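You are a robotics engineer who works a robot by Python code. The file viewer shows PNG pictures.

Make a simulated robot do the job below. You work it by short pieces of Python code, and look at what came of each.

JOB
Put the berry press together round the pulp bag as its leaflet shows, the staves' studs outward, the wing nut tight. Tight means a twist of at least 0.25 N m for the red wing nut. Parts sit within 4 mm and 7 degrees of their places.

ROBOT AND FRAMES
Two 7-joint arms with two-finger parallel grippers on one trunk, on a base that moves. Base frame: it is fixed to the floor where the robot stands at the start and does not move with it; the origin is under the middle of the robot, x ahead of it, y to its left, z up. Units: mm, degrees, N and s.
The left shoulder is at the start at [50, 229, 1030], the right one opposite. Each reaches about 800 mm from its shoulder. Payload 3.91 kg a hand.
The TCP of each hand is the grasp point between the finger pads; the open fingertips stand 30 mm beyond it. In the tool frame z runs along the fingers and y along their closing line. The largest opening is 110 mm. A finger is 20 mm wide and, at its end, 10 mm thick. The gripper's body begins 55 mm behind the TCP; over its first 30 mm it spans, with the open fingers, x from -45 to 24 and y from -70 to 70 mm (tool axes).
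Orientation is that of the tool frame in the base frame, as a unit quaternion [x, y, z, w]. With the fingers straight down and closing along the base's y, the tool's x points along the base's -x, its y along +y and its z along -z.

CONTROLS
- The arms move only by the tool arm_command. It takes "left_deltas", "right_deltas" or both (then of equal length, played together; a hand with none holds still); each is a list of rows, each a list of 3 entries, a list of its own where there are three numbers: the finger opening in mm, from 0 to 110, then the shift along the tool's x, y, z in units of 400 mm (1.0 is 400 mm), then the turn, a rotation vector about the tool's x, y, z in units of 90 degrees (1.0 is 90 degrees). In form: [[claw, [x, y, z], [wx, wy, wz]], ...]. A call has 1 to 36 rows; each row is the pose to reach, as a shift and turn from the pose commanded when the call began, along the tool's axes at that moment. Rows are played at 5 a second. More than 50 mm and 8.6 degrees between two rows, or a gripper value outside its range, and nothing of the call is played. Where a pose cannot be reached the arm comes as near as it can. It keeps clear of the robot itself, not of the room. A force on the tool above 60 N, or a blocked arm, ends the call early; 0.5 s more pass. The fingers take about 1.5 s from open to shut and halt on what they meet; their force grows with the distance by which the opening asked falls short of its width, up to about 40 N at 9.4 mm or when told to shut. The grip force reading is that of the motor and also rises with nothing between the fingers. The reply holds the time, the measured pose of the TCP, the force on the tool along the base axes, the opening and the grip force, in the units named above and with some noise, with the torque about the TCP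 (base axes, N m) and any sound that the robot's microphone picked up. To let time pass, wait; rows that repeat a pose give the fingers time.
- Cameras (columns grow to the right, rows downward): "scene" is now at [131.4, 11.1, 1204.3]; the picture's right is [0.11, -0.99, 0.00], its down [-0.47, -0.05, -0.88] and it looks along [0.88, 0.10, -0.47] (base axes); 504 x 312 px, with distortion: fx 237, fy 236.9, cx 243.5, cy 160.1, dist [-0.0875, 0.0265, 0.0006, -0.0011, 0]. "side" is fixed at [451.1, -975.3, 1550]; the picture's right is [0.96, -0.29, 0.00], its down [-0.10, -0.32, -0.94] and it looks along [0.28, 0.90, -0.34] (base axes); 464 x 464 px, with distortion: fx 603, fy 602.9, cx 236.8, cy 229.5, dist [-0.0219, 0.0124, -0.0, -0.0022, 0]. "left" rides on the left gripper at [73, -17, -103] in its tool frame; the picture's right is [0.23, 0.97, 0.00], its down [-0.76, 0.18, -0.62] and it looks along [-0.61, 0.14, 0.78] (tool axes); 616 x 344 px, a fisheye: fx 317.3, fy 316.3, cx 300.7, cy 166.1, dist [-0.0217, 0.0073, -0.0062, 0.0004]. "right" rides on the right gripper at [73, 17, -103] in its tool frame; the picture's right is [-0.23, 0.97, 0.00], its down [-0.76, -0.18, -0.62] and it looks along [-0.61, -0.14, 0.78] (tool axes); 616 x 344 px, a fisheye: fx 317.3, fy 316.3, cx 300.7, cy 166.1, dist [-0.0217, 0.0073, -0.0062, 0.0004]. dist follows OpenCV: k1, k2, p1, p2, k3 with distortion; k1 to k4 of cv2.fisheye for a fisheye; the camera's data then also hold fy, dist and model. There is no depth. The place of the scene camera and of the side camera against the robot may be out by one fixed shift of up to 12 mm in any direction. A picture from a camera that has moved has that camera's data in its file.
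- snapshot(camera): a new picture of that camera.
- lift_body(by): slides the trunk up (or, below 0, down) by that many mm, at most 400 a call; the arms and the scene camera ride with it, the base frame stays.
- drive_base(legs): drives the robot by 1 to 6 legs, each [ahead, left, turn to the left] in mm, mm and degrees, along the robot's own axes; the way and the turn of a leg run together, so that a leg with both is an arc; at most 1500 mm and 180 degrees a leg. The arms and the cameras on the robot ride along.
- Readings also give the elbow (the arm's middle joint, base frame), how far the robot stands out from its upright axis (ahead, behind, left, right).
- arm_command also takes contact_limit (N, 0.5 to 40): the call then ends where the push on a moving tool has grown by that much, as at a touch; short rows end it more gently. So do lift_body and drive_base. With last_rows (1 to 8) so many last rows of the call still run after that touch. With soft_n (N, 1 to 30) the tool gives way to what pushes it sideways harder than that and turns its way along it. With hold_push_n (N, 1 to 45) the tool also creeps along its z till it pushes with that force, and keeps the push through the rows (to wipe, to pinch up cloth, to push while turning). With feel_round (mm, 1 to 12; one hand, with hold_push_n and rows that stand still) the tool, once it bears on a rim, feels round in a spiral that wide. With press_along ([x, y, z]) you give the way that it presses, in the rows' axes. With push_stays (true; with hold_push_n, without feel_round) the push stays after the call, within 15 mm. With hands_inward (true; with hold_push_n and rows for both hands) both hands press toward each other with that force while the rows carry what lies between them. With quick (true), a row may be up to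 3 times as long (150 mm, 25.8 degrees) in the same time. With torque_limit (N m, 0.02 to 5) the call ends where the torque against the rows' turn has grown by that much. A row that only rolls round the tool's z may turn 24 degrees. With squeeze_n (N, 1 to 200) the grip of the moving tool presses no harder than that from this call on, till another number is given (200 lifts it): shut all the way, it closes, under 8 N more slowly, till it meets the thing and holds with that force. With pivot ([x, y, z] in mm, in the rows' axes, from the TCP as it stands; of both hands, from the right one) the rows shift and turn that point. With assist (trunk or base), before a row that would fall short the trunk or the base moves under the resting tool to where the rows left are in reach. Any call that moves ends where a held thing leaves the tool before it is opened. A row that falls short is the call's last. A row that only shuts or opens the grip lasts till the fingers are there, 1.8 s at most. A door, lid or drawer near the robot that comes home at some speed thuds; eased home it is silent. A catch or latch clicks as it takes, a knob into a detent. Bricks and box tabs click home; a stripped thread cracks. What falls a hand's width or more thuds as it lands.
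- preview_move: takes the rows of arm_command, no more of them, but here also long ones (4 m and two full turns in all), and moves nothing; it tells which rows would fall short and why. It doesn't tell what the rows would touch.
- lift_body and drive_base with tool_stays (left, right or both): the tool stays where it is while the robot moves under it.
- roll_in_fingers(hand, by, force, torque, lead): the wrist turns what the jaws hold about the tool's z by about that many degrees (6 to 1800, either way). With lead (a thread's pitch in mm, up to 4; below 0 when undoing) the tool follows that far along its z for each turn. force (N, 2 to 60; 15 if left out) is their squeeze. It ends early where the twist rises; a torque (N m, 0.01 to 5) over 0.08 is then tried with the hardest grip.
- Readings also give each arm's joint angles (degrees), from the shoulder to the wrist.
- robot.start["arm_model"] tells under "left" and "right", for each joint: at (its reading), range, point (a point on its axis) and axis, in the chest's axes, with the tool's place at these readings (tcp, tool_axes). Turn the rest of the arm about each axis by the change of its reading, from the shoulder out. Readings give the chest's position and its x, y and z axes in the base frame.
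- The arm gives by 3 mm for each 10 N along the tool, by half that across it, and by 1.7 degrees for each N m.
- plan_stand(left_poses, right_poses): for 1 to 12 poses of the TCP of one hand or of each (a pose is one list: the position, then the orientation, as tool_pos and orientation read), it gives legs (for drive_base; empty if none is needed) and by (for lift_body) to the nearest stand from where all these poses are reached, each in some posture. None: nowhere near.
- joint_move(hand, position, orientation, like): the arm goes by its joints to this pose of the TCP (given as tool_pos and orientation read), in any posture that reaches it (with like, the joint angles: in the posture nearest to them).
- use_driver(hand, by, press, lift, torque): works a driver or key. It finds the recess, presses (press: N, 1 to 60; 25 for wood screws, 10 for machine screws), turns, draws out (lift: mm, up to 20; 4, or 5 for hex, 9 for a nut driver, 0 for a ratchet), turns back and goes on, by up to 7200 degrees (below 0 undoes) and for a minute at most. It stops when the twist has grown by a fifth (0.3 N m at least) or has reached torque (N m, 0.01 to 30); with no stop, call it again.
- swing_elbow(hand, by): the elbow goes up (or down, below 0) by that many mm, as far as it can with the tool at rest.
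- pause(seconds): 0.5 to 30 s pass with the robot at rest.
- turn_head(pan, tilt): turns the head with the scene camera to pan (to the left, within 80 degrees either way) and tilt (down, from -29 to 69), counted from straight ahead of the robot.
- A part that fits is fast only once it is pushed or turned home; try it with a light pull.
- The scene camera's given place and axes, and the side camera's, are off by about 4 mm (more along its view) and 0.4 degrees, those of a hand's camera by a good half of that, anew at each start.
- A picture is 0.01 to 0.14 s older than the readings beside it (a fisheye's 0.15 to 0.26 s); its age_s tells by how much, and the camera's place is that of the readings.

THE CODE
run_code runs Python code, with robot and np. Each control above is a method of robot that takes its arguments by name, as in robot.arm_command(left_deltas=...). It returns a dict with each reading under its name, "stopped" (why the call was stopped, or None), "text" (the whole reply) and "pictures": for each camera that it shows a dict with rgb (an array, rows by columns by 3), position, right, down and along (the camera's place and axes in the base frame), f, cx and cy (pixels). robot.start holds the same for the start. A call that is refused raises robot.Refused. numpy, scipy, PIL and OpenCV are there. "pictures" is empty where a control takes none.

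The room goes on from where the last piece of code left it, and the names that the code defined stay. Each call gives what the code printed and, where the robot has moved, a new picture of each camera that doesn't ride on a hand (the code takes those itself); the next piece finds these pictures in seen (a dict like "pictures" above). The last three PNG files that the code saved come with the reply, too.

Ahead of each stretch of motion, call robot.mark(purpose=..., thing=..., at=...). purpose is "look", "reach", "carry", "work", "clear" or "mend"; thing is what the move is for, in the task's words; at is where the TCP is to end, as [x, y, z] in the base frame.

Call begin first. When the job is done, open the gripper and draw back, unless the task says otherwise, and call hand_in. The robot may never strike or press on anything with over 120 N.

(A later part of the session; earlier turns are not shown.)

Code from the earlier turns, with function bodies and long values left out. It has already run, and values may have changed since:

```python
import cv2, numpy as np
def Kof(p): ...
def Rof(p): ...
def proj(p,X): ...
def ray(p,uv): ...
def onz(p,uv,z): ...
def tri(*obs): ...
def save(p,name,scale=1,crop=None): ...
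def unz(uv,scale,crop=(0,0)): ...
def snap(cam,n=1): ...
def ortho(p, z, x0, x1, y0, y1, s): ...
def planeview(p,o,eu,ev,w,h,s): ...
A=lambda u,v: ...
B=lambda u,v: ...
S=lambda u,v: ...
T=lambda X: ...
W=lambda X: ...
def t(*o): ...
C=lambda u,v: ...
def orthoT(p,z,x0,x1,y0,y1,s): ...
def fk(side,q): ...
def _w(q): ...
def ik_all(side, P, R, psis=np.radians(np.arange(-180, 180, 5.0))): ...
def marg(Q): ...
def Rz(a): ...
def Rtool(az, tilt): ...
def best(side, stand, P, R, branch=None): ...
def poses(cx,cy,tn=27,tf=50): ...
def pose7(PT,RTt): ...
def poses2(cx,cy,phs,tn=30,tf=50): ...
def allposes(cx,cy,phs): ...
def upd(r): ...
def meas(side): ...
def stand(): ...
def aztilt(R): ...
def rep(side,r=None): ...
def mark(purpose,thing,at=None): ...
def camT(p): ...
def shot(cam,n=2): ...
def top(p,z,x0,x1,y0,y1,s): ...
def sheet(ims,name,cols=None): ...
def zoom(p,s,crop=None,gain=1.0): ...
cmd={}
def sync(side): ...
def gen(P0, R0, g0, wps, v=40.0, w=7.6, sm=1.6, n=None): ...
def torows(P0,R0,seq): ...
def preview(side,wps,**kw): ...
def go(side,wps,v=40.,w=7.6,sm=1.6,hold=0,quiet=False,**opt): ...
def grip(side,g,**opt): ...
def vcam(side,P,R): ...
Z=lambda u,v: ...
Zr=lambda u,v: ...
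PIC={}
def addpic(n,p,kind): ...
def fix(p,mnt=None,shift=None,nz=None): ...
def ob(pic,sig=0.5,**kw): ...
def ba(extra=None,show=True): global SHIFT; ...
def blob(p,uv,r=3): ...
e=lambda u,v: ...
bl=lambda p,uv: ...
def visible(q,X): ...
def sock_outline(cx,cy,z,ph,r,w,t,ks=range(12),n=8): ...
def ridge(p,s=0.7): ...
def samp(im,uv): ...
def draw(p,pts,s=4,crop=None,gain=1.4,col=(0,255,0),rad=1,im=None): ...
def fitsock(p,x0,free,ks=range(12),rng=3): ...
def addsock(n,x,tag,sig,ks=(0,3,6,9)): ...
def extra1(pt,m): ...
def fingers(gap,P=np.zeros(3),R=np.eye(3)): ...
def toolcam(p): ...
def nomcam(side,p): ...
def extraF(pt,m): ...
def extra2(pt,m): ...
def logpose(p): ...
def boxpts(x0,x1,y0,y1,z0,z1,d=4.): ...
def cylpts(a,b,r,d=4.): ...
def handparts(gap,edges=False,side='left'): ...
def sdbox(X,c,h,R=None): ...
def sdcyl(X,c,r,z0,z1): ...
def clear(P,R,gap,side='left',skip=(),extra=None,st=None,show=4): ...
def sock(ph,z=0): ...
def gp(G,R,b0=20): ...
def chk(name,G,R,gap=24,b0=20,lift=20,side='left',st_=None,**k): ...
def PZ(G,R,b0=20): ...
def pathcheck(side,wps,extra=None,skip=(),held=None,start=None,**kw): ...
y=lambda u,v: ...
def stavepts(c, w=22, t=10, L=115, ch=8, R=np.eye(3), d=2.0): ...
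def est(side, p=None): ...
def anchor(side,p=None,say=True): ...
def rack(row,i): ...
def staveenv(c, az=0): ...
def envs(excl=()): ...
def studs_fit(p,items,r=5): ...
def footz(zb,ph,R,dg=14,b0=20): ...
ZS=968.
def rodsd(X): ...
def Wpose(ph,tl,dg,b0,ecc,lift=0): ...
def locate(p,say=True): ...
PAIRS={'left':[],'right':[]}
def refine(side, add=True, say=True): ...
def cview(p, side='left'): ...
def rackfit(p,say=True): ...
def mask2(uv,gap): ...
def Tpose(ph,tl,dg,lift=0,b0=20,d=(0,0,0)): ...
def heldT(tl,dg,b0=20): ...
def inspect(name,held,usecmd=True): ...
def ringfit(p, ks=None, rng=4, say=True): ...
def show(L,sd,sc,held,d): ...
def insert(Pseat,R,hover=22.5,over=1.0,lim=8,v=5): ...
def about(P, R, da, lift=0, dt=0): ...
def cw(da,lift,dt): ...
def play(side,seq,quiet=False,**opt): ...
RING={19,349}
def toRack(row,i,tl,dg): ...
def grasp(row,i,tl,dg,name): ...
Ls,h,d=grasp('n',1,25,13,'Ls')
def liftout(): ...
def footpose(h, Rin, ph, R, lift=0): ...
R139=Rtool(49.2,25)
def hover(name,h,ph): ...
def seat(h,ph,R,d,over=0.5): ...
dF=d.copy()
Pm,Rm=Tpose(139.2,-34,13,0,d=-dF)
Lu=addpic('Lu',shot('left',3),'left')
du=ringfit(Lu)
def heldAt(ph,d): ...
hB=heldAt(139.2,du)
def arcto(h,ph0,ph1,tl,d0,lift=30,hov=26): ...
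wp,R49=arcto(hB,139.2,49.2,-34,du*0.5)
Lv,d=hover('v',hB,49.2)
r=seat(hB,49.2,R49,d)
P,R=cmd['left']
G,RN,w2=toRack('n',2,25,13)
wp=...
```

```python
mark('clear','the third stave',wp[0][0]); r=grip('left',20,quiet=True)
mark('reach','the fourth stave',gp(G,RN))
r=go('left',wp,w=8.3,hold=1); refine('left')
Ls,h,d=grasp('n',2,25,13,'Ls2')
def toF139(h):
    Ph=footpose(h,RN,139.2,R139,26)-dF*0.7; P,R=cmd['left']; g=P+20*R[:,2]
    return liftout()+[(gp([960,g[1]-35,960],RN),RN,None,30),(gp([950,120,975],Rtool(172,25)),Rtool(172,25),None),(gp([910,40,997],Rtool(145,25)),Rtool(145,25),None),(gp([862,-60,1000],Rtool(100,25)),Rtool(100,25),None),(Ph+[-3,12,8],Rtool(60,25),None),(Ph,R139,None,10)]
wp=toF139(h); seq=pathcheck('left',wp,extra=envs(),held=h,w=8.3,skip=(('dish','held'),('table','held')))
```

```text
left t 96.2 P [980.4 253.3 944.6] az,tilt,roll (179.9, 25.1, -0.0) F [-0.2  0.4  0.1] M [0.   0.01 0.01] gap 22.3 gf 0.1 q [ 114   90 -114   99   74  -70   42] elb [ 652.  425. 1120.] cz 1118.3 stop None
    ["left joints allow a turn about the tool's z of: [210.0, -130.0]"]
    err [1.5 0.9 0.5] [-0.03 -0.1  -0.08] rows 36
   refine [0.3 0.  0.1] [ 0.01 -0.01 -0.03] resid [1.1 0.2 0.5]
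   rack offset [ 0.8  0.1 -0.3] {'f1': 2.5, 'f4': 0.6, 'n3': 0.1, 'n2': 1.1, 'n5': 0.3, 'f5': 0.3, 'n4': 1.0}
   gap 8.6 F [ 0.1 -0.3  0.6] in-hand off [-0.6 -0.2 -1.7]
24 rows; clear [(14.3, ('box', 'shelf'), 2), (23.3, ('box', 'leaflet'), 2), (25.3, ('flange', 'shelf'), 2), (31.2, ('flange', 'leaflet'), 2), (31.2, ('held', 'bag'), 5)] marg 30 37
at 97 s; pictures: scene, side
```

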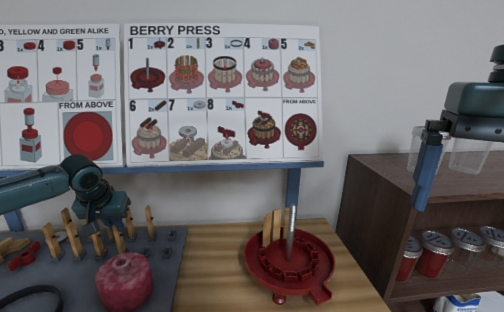

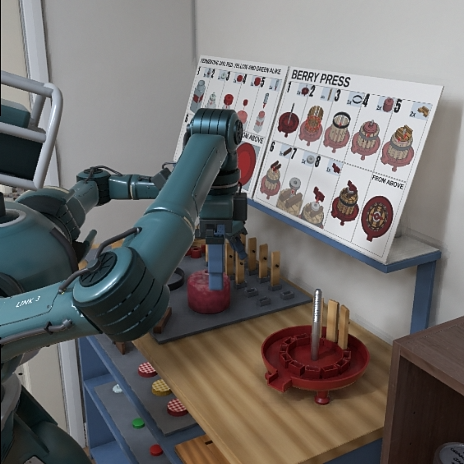

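```python
mark('carry','the fourth stave',footpose(h,RN,139.2,R139,0))
r=go('left',wp,w=8.3,hold=1); refine('left')
Lt,d=hover('t2',h,139.2)
for ph,tls in ((79.2,(-18,-22,-26)),(109.2,(-4,-8,-12))):
  for tl in tls: print(ph,tl,clear(*Tpose(ph,tl,13,26),9,extra=envs(),show=2),clear(*Tpose(ph,tl,13,0),20,extra=envs(),show=3),clear(*Tpose(139.2,tl,13,0),20,extra=envs(),show=1))
```

```text
left t 102.1 P [ 865.7 -138.3 1001.8] az,tilt,roll (49.4, 25.1, -0.2) F [ 0.1 -0.6 -0.3] M [ 0.02 -0.   -0.03] gap 8.6 gf 40.2 q [100  39 -96  77 120 -80 -64] elb [ 789.  192. 1162.] cz 1120.2 stop None
    ["left joints allow a turn about the tool's z of: [110.0, -260.0]"]
    err [0.5 0.4 1.1] [0.04 0.23 0.19] rows 25
   refine [-0.  -0.   0.2] [-0.    0.03  0.01] resid [-0.4 -0.1  1.4]
   ringfit true-cmd [2.  1.5 1.1] score 0.079 n 270 reading-cmd [-0.4 -0.1  1.4]
   foot radial 0.0 tang -2.3 z 883.1
79.2 -18 [(10.3, 'fing', 's49'), (31.4, 'cam', 'leaflet')] [(8.2, 'fing', 's49'), (15.7, 'body', 'rod'), (23.4, 'cam', 'leaflet')] [(15.7, 'body', 'rod')]
79.2 -22 [(10.6, 'fing', 's49'), (36.0, 'fing', 's19')] [(7.9, 'fing', 's49'), (16.9, 'body', 'rod'), (31.0, 'fing', 'rod')] [(16.9, 'body', 'rod')]
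79.2 -26 [(11.0, 'fing', 's49'), (35.9, 'fing', 's19')] [(7.5, 'fing', 's49'), (18.3, 'body', 'rod'), (31.0, 'fing', 'rod')] [(18.3, 'body', 'rod')]
109.2 -4 [(32.5, 'cam', 'leaflet'), (36.5, 'fing', 'rod')] [(13.6, 'body', 'rod'), (24.7, 'cam', 'leaflet'), (25.1, 'cam', 'shelf')] [(13.6, 'body', 'rod')]
109.2 -8 [(36.5, 'fing', 'rod'), (37.1, 'fing', 's49')] [(13.9, 'body', 'rod'), (31.0, 'fing', 'rod'), (35.2, 'cam', 'leaflet')] [(13.9, 'body', 'rod')]
109.2 -12 [(36.5, 'fing', 'rod'), (36.7, 'fing', 's49')] [(14.5, 'body', 'rod'), (31.0, 'fing', 'rod'), (35.0, 'fing', 's49')] [(14.5, 'body', 'rod')]
at 102 s; pictures: scene, side, a.png
```

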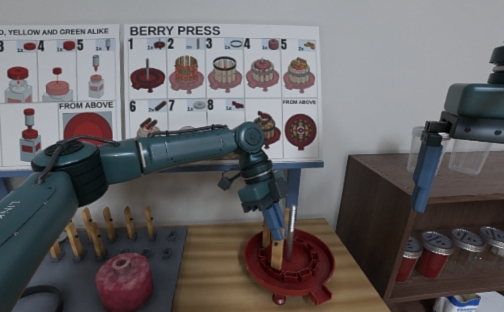

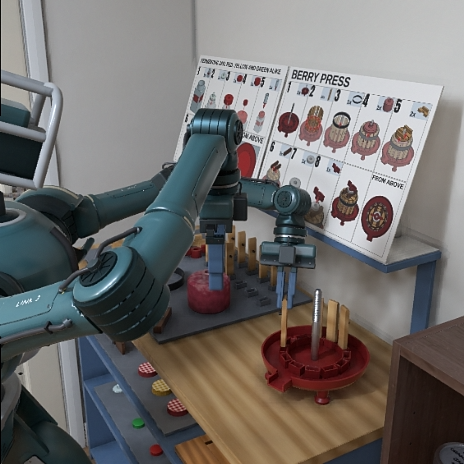

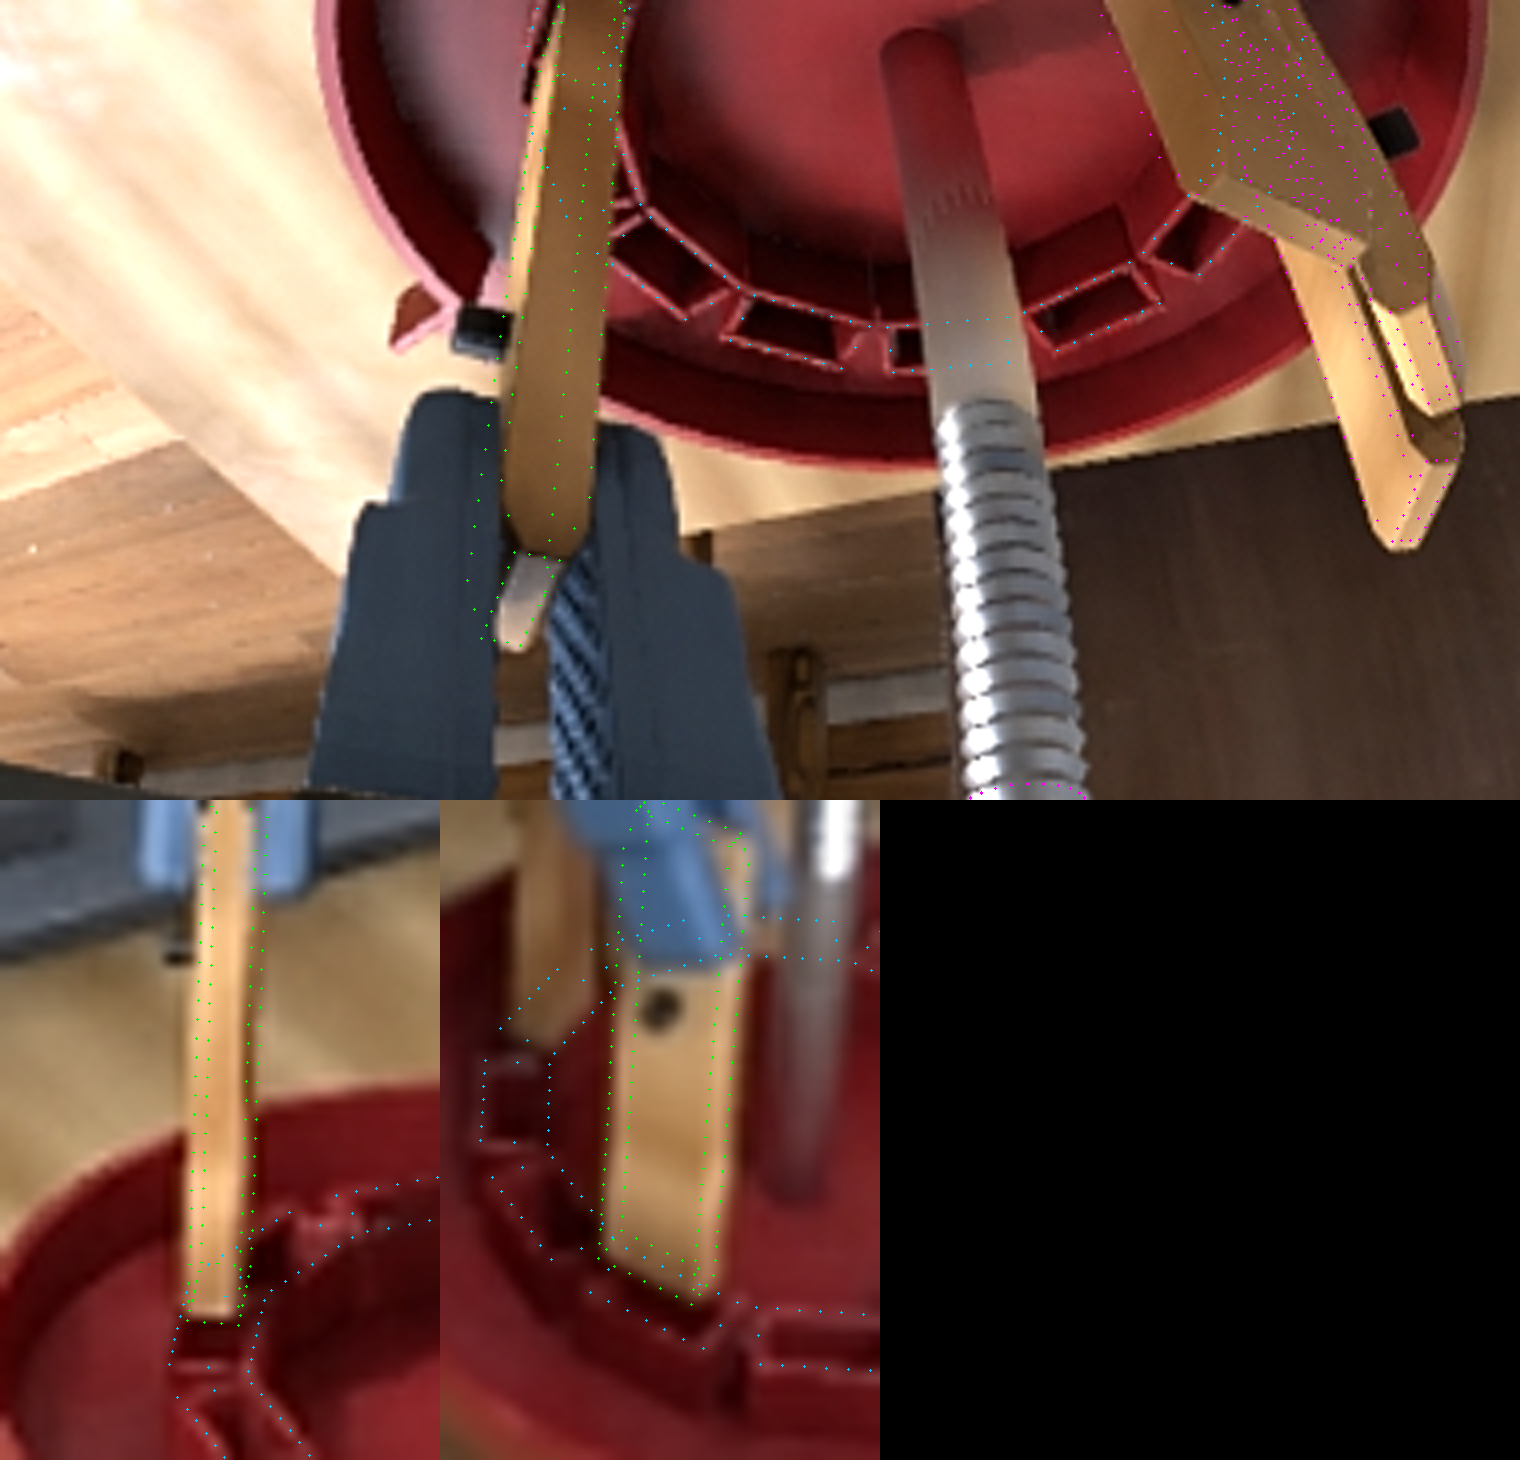

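```python
def regrip(h,d,tl,ph1,what,name):
    r=seat(h,139.2,R139,d)
    assert not r['stopped'] or meas('left')[0][2]<footpose(h,None,139.2,R139,3)[2]
    Pm,Rm=Tpose(139.2,tl,13,0,d=-d*0.6)
    mark('reach',what+', leaning the other way',Pm)
    r=grip('left',22,quiet=True)
    wp=[(*Tpose(139.2,t,13,1,d=-d*0.8),22) for t in np.linspace(25,tl,4)[1:-1]]+[(Pm,Rm,22)]
    r=go('left',wp,w=8.2,sm=1.2,quiet=True); assert not r['stopped']
    r=grip('left',0)
    Lu=addpic('Lu'+name,shot('left',3),'left'); du=ringfit(Lu); hB=heldAt(139.2,du)
    wp,R1_=arcto(hB,139.2,ph1,tl,du*0.6)
    pathcheck('left',wp,extra=envs(),held=hB,w=8.2,skip=(('dish','held'),))
    mark('carry',what,footpose(hB,None,ph1,R1_,0))
    r=go('left',wp,w=8.2,sm=1.3,hold=1); refine('left')
    Lv,d=hover('v'+name,hB,ph1); return hB,R1_,d
dF=np.array([1.2,1.3,1.0])
hB,R79,d=regrip(h,dF,-20,79.2,'the fourth stave','4')
```

```text
left t 103.8 P [ 864.3 -139.4  975.1] az,tilt,roll (49.1, 25.1, -0.1) F [0.4 0.7 2.7] M [0.02 0.02 0.  ] gap 8.6 gf 40.3 q [ 97  39 -96  78 118 -78 -65] elb [ 790.  191. 1150.] cz 1120.2 stop None
left t 106.8 P [ 856.6 -149.9  972.7] az,tilt,roll (49.2, 19.9, 0.2) F [-0.1 -0.7 -0.4] M [0.   0.   0.01] gap 8.8 gf 40.2 q [ 109   19 -113   80   97  -92  -44] elb [ 770.   91. 1210.] cz 1120.2 stop None
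    ["left joints allow a turn about the tool's z of: [120.0, -220.0]"]
   ringfit true-cmd [ 0.9 -1.   0.9] score 0.051 n 486 reading-cmd [1.1 0.6 0.2]
   in-hand y -1.3
13 rows; clear [(10.6, ('held', 's49'), 12), (11.7, ('fing', 's49'), 12), (19.1, ('body', 'rod'), 0), (33.5, ('held', 'table'), 0), (36.5, ('fing', 'rod'), 4)] marg 25 37
left t 109.7 P [ 914.7 -122.2  999.8] az,tilt,roll (349.3, 20.2, -0.1) F [-0.7 -0.3  0.6] M [0.01 0.02 0.01] gap 8.8 gf 39.5 q [ 111   35 -110   89   88  -77 -107] elb [ 777.  181. 1210.] cz 1119.8 stop None
    ["left joints allow a turn about the tool's z of: [60.0, -280.0]"]
    err [ 1.3 -0.9  0.3] [ 0.04 -0.18  0.12] rows 13
   refine [ 0. -0.  0.] [ 0.   -0.01  0.01] resid [ 0.5 -0.3  0.2]
   ringfit true-cmd [ 0.2 -1.  -0.9] score 0.05 n 450 reading-cmd [ 0.5 -0.3  0.2]
   foot radial -0.5 tang 0.2 z 880.6
at 110 s; pictures: scene, side, a.png
```

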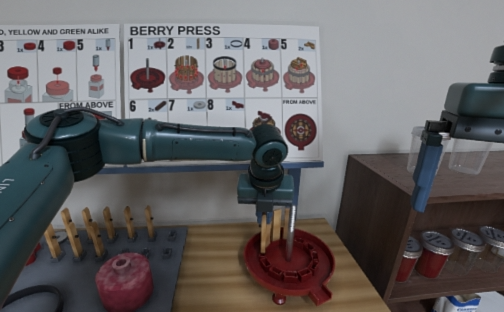

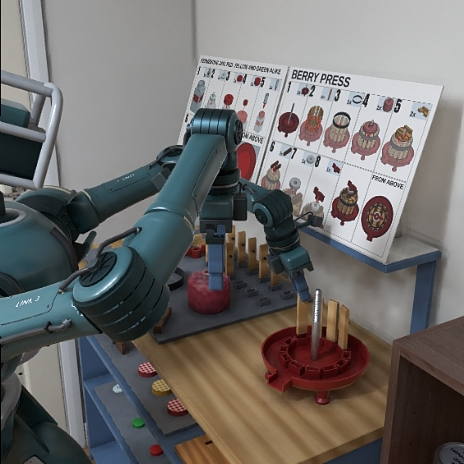

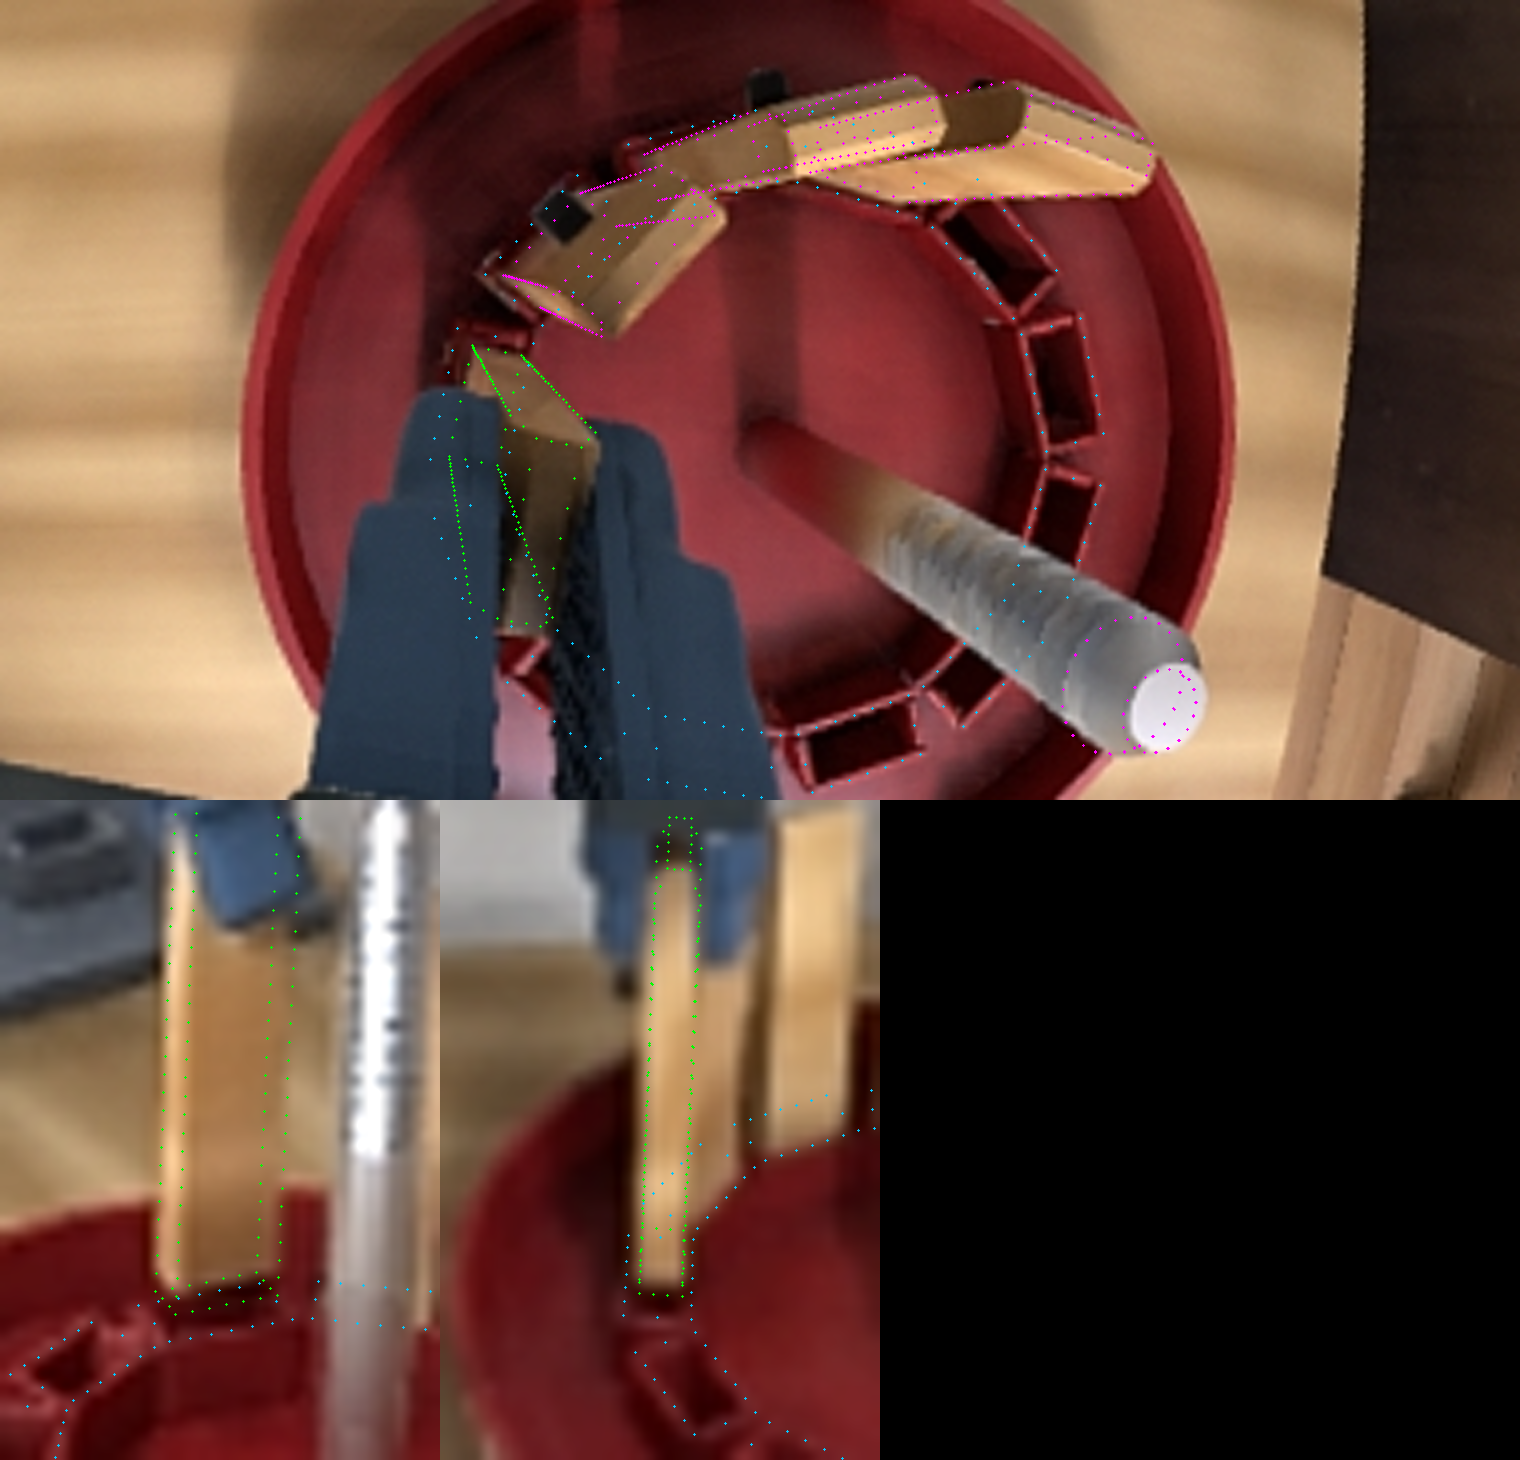

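```python
r=seat(hB,79.2,R79,d+[0,0.3,1.0])
assert not r['stopped'] or meas('left')[0][2]<footpose(hB,None,79.2,R79,3)[2]
RING.add(79)
P,R=cmd['left']
G,RN,w2=toRack('n',3,25,13)
wp=[(P-36*R[:,2],R,22,18),([880,-80,1028],Rtool(8,-14),26),([850,10,1040],Rtool(60,3),27),([860,170,1040],Rtool(122,16),27)]+w2
seq=pathcheck('left',wp,extra=envs(),w=8.3,start=(P,R,20))
mark('clear','the fourth stave',wp[0][0]); r=grip('left',20,quiet=True)
mark('reach','the fifth stave',gp(G,RN))
r=go('left',wp,w=8.3,hold=1); refine('left'); assert not r['stopped']
Ls,h,d=grasp('n',3,25,13,'Ls3')
wp=toF139(h); seq=pathcheck('left',wp,extra=envs(),held=h,w=8.3,skip=(('dish','held'),('table','held')))
```

```text
left t 111.5 P [ 913.3 -121.   973.8] az,tilt,roll (349.4, 20.4, -0.0) F [ 1.  -0.   0.2] M [-0.01 -0.1   0.  ] gap 8.7 gf 40.0 q [ 110   35 -112   90   86  -74 -105] elb [ 782.  179. 1203.] cz 1117.1 stop None
31 rows; clear [(4.5, ('fing', 's79'), 0), (5.7, ('fing', 'n3'), 30), (11.3, ('fing', 's49'), 0), (22.2, ('body', 'rod'), 0), (22.4, ('box', 'shelf'), 28)] marg 25 48
left t 118.8 P [980.2 312.8 944.4] az,tilt,roll (180.0, 25.0, -0.0) F [ 0.5  0.7 -0.7] M [0.01 0.03 0.  ] gap 22.3 gf 0.0 q [ 125   97 -122   95   74  -71   30] elb [ 625.  439. 1099.] cz 1121.0 stop None
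    ["left joints allow a turn about the tool's z of: [200.0, -140.0]"]
    err [1.2 0.3 0.3] [-0.04  0.01  0.03] rows 32
   refine [ 0.1 -0.   0.1] [ 0.01 -0.   -0.01] resid [ 0.7 -0.3  0.7]
   rack offset [-0.8 -1.2  1.4] {'f1': 3.6, 'n3': 2.7, 'n5': 1.5, 'f2': 1.7, 'f5': 0.5, 'n4': 0.5}
   gap 8.7 F [ 0.6 -0.9  0.2] in-hand off [-2.  -1.5  0. ]
25 rows; clear [(14.5, ('box', 'shelf'), 2), (23.3, ('box', 'leaflet'), 2), (25.7, ('flange', 'shelf'), 2), (27.8, ('held', 'bag'), 6), (31.4, ('flange', 'leaflet'), 2)] marg 30 38
at 120 s; pictures: scene, side
```

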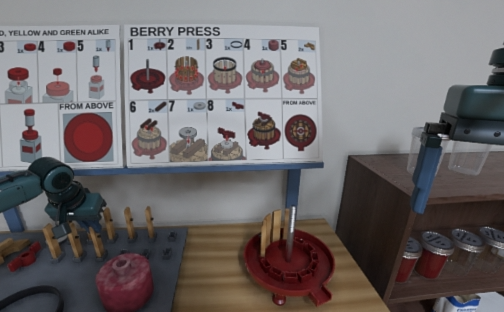

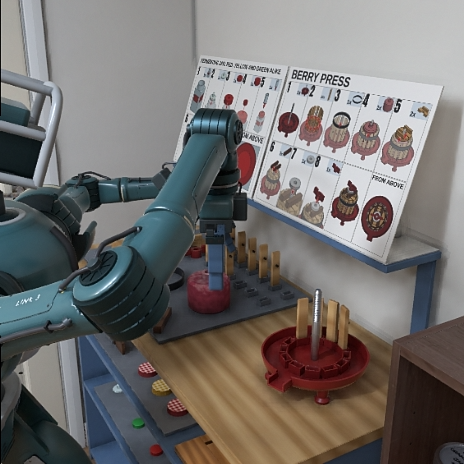

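```python
mark('carry','the fifth stave',footpose(h,RN,139.2,R139,0))
r=go('left',wp,w=8.3,hold=1); refine('left')
Lt,d=hover('t3',h,139.2)
for n in ('Ls','Ls2','Ls3','Lt','Lt2','Lt3'): print(n,blob(PIC[n],blob(PIC[n],(290,84),9),9))
```

```text
left t 125.1 P [ 864.8 -141.1  998.4] az,tilt,roll (49.3, 25.2, -0.1) F [-0.  -0.2 -0.2] M [ 0.01 -0.01  0.  ] gap 8.8 gf 39.8 q [ 102   38 -101   77  123  -78  -65] elb [ 786.  194. 1172.] cz 1119.6 stop None
    ["left joints allow a turn about the tool's z of: [110.0, -260.0]"]
    err [ 0.9 -0.3 -0. ] [-0.09  0.17  0.05] rows 26
   refine [0.  0.  0.1] [-0.    0.01  0.  ] resid [0.2 0.2 0.5]
   ringfit true-cmd [ 0.9  0.6 -0.2] score 0.093 n 270 reading-cmd [0.2 0.2 0.5]
   foot radial -0.3 tang 0.2 z 881.2
Ls [290.11  83.99]
Ls2 [290.35  83.87]
Ls3 [290.08  84.91]
Lt [290.79  80.35]
Lt2 [290.72  80.19]
Lt3 [290.67  81.05]
at 125 s; pictures: scene, side, a.png
```

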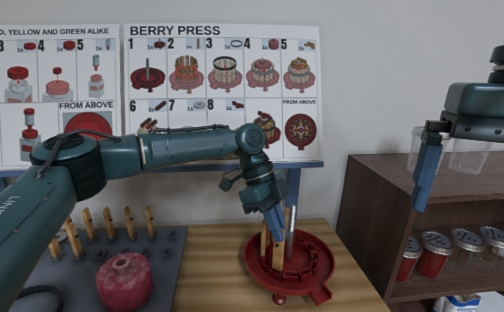

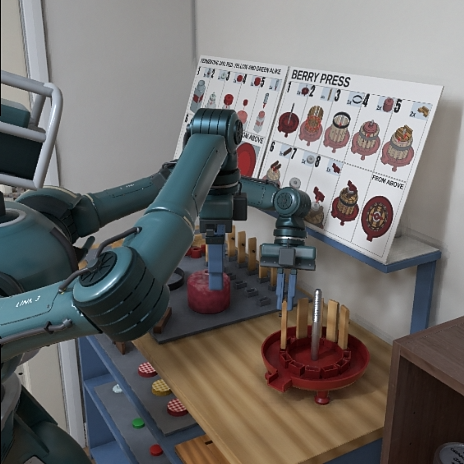

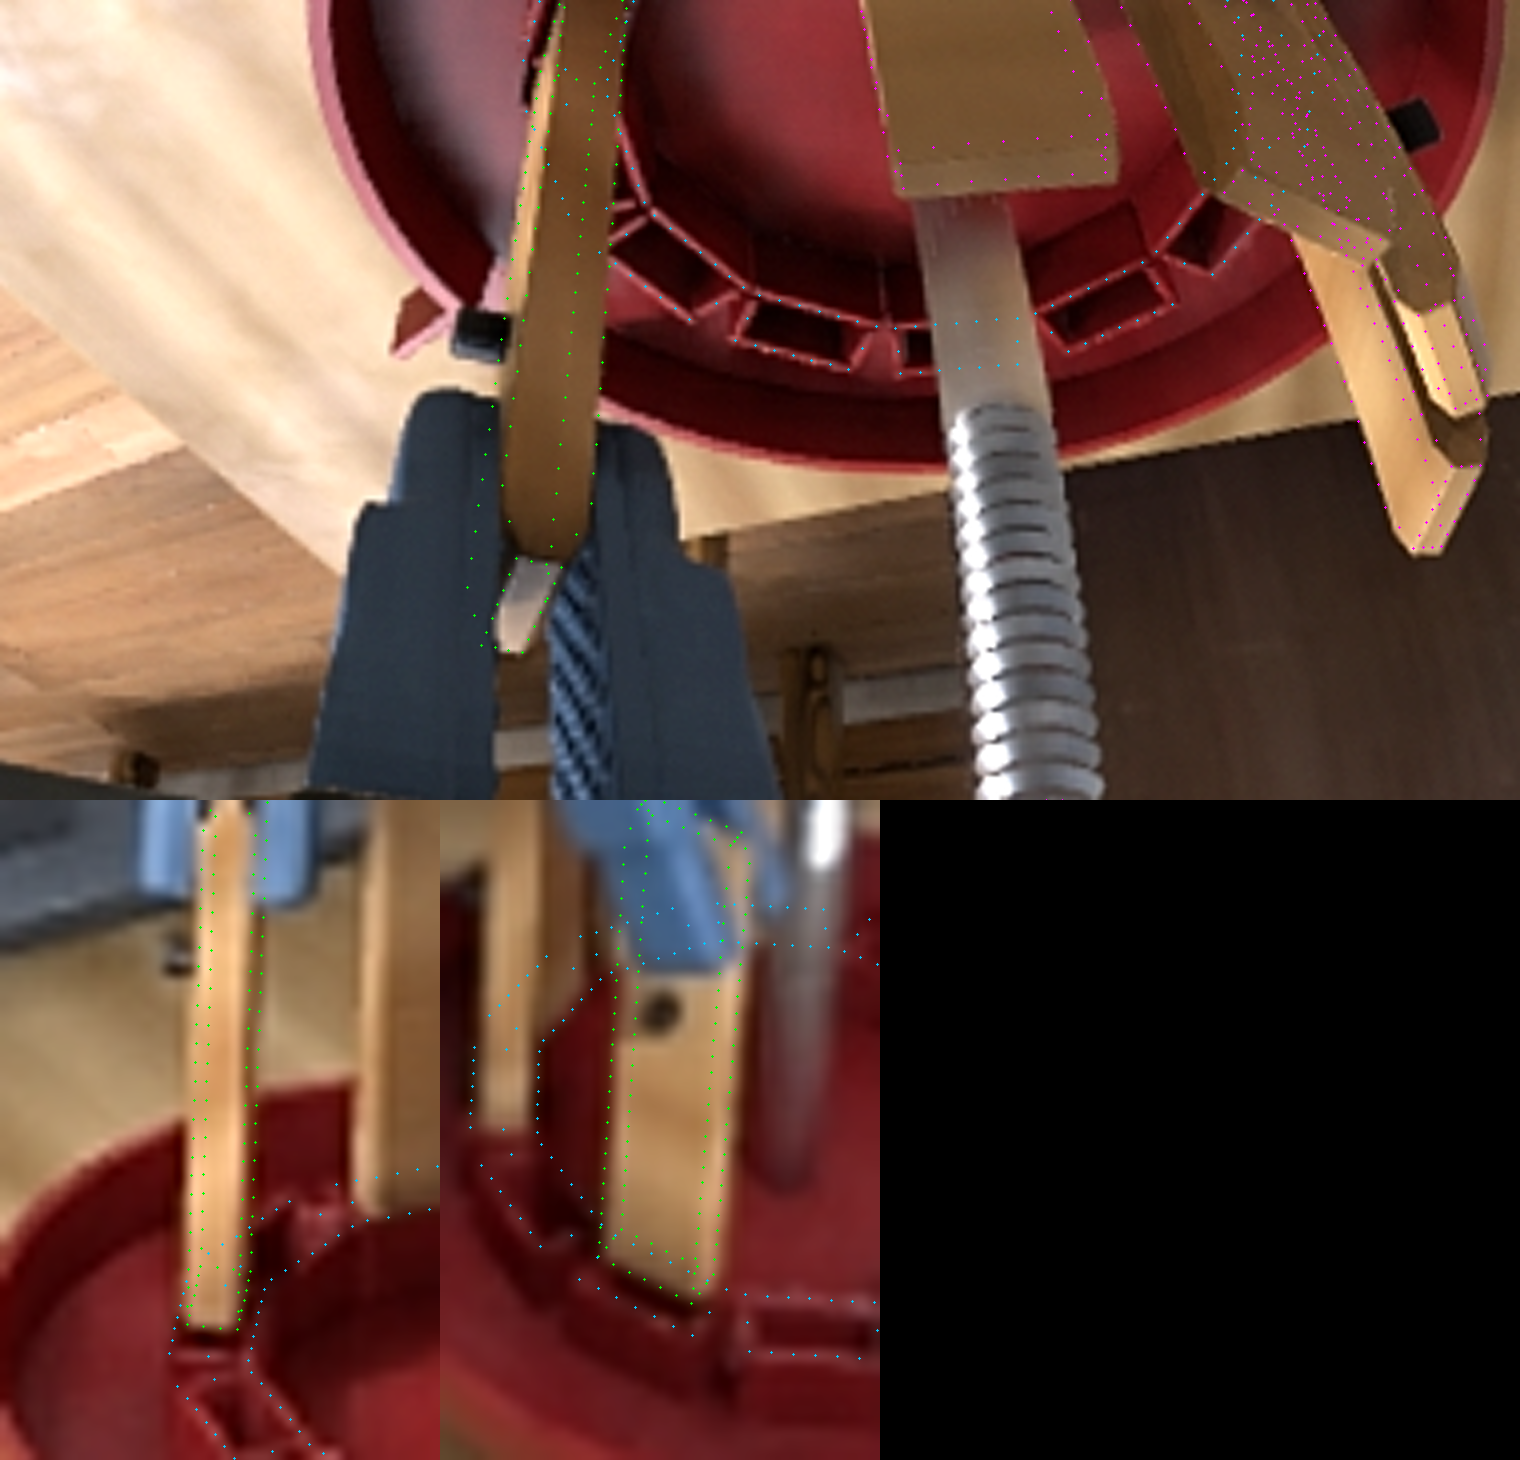

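```python
h=heldT(25,13)+np.array([-1.1,0,-0.8])@RN
dF=np.array([0.5,0.9,-0.2])
hB,R109,d=regrip(h,dF,-6,109.2,'the fifth stave','5')
```

```text
left t 126.6 P [ 864.4 -139.6  974.5] az,tilt,roll (49.5, 25.0, 0.1) F [1.7 1.8 3.4] M [ 0.11 -0.15  0.  ] gap 8.8 gf 39.8 q [ 101   38 -103   78  122  -75  -66] elb [ 786.  191. 1164.] cz 1121.5 stop None
left t 129.2 P [ 859.6 -146.3  975.2] az,tilt,roll (49.3, 6.0, 0.1) F [ 0.8 -0.2 -0.5] M [ 0.01 -0.01  0.02] gap 8.7 gf 40.7 q [ 110   25 -114   80  106  -83  -50] elb [ 776.  127. 1215.] cz 1120.4 stop None
    ["left joints allow a turn about the tool's z of: [120.0, -230.0]"]
   ringfit true-cmd [ 0.7 -0.5  0.2] score 0.054 n 428 reading-cmd [-0.1  0.3  1. ]
   in-hand y -1.0
9 rows; clear [(10.3, ('held', 's79'), 8), (11.2, ('fing', 's79'), 8), (17.2, ('body', 'rod'), 0), (34.3, ('held', 'table'), 0), (35.0, ('fing', 'rod'), 5)] marg 30 31
left t 131.3 P [ 886.6 -127.4 1001.3] az,tilt,roll (19.3, 5.9, -0.1) F [-0.2 -0.7  0.1] M [ 0.01 -0.02  0.02] gap 9.1 gf 40.1 q [ 111   30 -110   80  104  -85  -84] elb [ 779.  153. 1213.] cz 1120.3 stop None
    ["left joints allow a turn about the tool's z of: [90.0, -260.0]"]
    err [ 1.2 -0.9  0.2] [0.05 0.15 0.13] rows 10
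   refine [ 0.  -0.1  0.1] [0.   0.01 0.01] resid [ 0.4 -0.7  1.2]
   ringfit true-cmd [ 2.1 -0.2  1.3] score 0.037 n 417 reading-cmd [ 0.4 -0.7  1.2]
   foot radial -0.5 tang -1.6 z 883.3
at 131 s; pictures: scene, side, a.png
```

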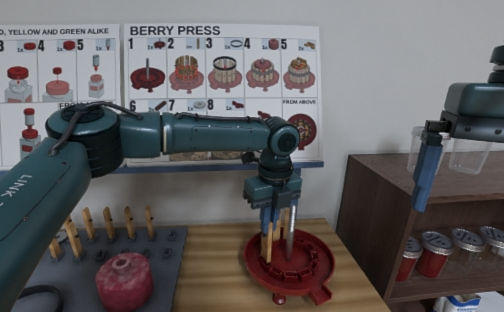

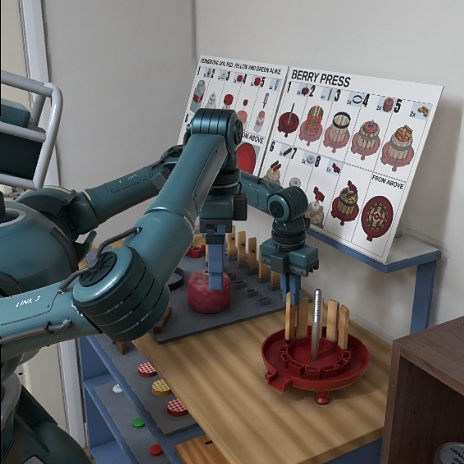

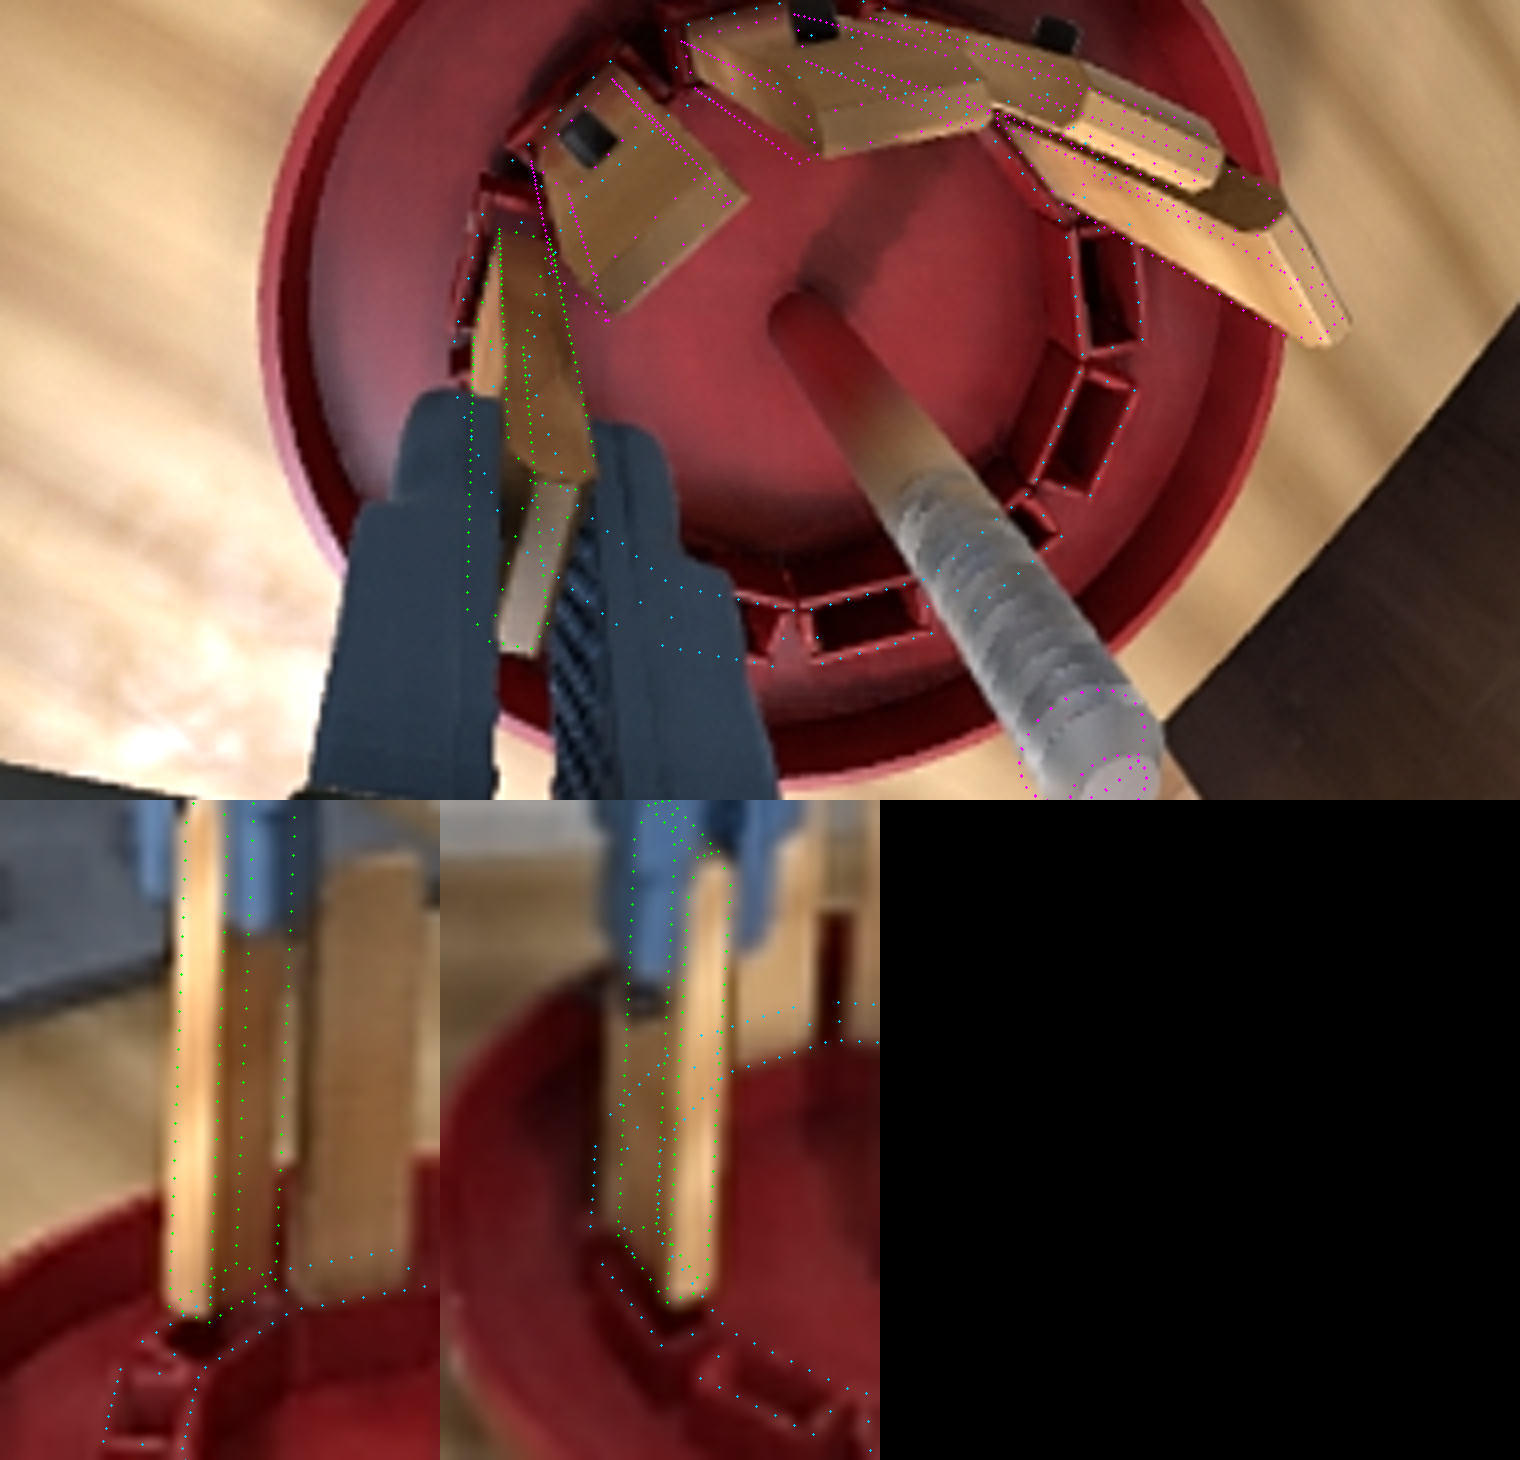

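```python
r=seat(hB,109.2,R109,np.array([1.2,-0.3,0.7]))
assert not r['stopped'] or meas('left')[0][2]<footpose(hB,None,109.2,R109,3)[2]
RING.add(109)
S2={'f1':PZ([1061,192,925],Rtool(180,50)),'f5':PZ([1061,432,925],Rtool(180,50)),'n5':PZ([986,432,925],Rtool(180,25)),**{'A%d'%p:Tpose(p,50,15,10) for p in (319,289,259,229,199)},'A169':Tpose(169,25,13),'A139':Tpose(139,25,13),
 'hoop':([810,470,875],Rtool(180,0)),'bag':([859,191,940],Rtool(180,0)),'bagHi':([910,-187,1145],Rtool(180,0))}
print(stand(),list(S2))
for hd in (-30,-35,-40):
  for y in (-90,-60,-30):
      s_=(333,y,hd,1120); print(s_,np.array([int(best('left',s_,P,R,branch=-1)[0]) for P,R in S2.values()]))
```

```text
left t 133.0 P [ 885.  -124.8  975.6] az,tilt,roll (19.1, 5.9, -0.1) F [0.9 0.6 2.5] M [ 0.03 -0.08 -0.01] gap 9.1 gf 39.9 q [ 109   30 -111   81  102  -82  -83] elb [ 782.  154. 1204.] cz 1120.4 stop None
(np.float64(323.4212560529248), np.float64(-7.800713630718666), np.float64(-30.1), np.float64(1120.4)) ['f1', 'f5', 'n5', 'A319', 'A289', 'A259', 'A229', 'A199', 'A169', 'A139', 'hoop', 'bag', 'bagHi']
(333, -90, -30, 1120) [45 56 45 15 23 33 22 23 40 39 43 34 19]
(333, -60, -30, 1120) [43 55 45 15 24 33 27 26 44 40 43 32 19]
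(333, -30, -30, 1120) [ 42  54  44 -99  24  34  32  29  48  40  43  31  19]
(333, -90, -35, 1120) [42 51 47 15 22 31 18 18 36 37 46 31 20]
(333, -60, -35, 1120) [40 49 46 14 22 31 22 21 39 38 45 29 19]
(333, -30, -35, 1120) [39 50 45 14 23 32 27 25 42 40 44 28 20]
(333, -90, -40, 1120) [40 47 48 14 21 26 13 15 31 38 48 30 19]
(333, -60, -40, 1120) [38 46 50 14 21 30 18 17 34 38 49 27 18]
(333, -30, -40, 1120) [36 45 48 13 21 30 22 20 38 39 48 26 19]
at 133 s; pictures: scene, side
```

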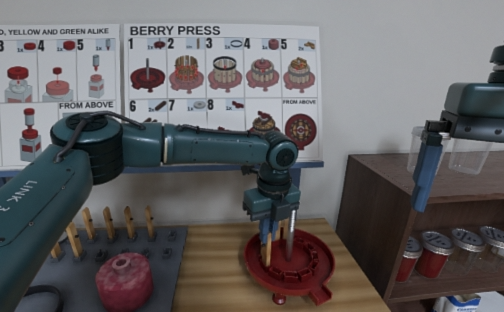

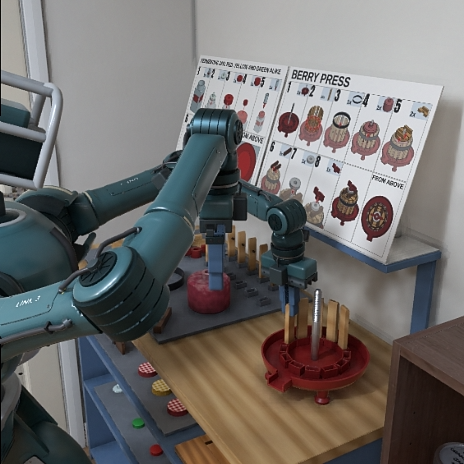

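```python
P,R=cmd['left']; RFa=Rtool(180,50)
wp=[(P-36*R[:,2],R,22,18),([868,-70,1030],Rtool(40,2),26),([860,60,1035],Rtool(100,20),27),([915,235,1015],RFa,27)]
seq=pathcheck('left',wp,extra=envs(),w=8.3,start=(P,R,20))
mark('clear','the fifth stave',wp[0][0]); r=grip('left',20,quiet=True)
mark('reach','the sixth stave',gp(rack('f',1)-[0,0,15],RFa))
r=go('left',wp,w=8.3); assert not r['stopped']
def drive(dx,dy,dh=0):
    s0=stand(); v=Rz(-s0[2]-dh/2)@np.array([dx,dy,0.]); k=1 if dh==0 else np.radians(dh/2)/np.sin(np.radians(dh/2))
    r=upd(robot.drive_base(legs=[[float(v[0]*k),float(v[1]*k),float(dh)]])); s1=stand(); print('stand',np.round(s1,1),r['stopped'])
    for side in ('left','right'):
        E=Rz(s1[2]-s0[2]); P,R=cmd[side]; cmd[side]=(E@(P-[s0[0],s0[1],0])+[s1[0],s1[1],0],E@R); PAIRS[side]=[]
    refine('left'); sync('right'); return r
r=drive(9,-57); rep('left',r); rep('right')
G,RFa,w2=toRack('f',1,50,15)
pathcheck('left',w2,extra=envs())
```

```text
24 rows; clear [(4.5, ('fing', 's109'), 0), (11.8, ('fing', 's79'), 0), (18.8, ('body', 'rod'), 0), (31.1, ('fing', 'rod'), 1), (33.5, ('cam', 'leaflet'), 0)] marg 14 14
left t 138.8 P [ 913.1  236.5 1013.6] az,tilt,roll (180.2, 50.1, -0.3) F [ 0.8 -0.3  0.6] M [-0.01  0.01  0.02] gap 26.8 gf 0.0 q [ 128  110 -116  130   47  -73   54] elb [ 576.  455. 1060.] cz 1121.2 stop None
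    ["left joints allow a turn about the tool's z of: [230.0, -130.0]"]
    err [-1.9  1.5 -1.4] [-0.27 -0.11  0.16] rows 24
stand [ 332.6  -64.4  -30.  1119.8] None
   refine [-1.8 -0.2 -0.6] [-0.11  0.02 -0.11] resid [-0.5 -0.1 -0.2]
left t 140.1 P [ 922.7  179.6 1013.8] az,tilt,roll (179.9, 50.0, -0.2) F [ 0.5 -0.   0.3] M [-0.01 -0.01 -0.01] gap 26.8 gf 0.1 q [ 128  110 -116  130   48  -73   53] elb [ 587.  400. 1061.] cz 1119.8 stop None
right t 140.1 P [ 634.3 -351.7 1191.5] az,tilt,roll (149.9, 0.2, 0.1) F [ 0.2 -0.9  0. ] M [ 0.03 -0.05 -0.06] gap 110.1 gf 0.0 q [ 115   26  -74   90  -65  115 -107] elb [ 425. -520. 1248.] cz 1119.8 stop None
8 rows; clear [(5.7, ('fing', 'f1'), 7), (23.2, ('cam', 'bag'), 5), (25.0, ('box', 'shelf'), 3), (27.6, ('fing', 'f2'), 6), (34.9, ('flange', 'shelf'), 5)] marg 16 44
at 140 s; pictures: scene, side
```

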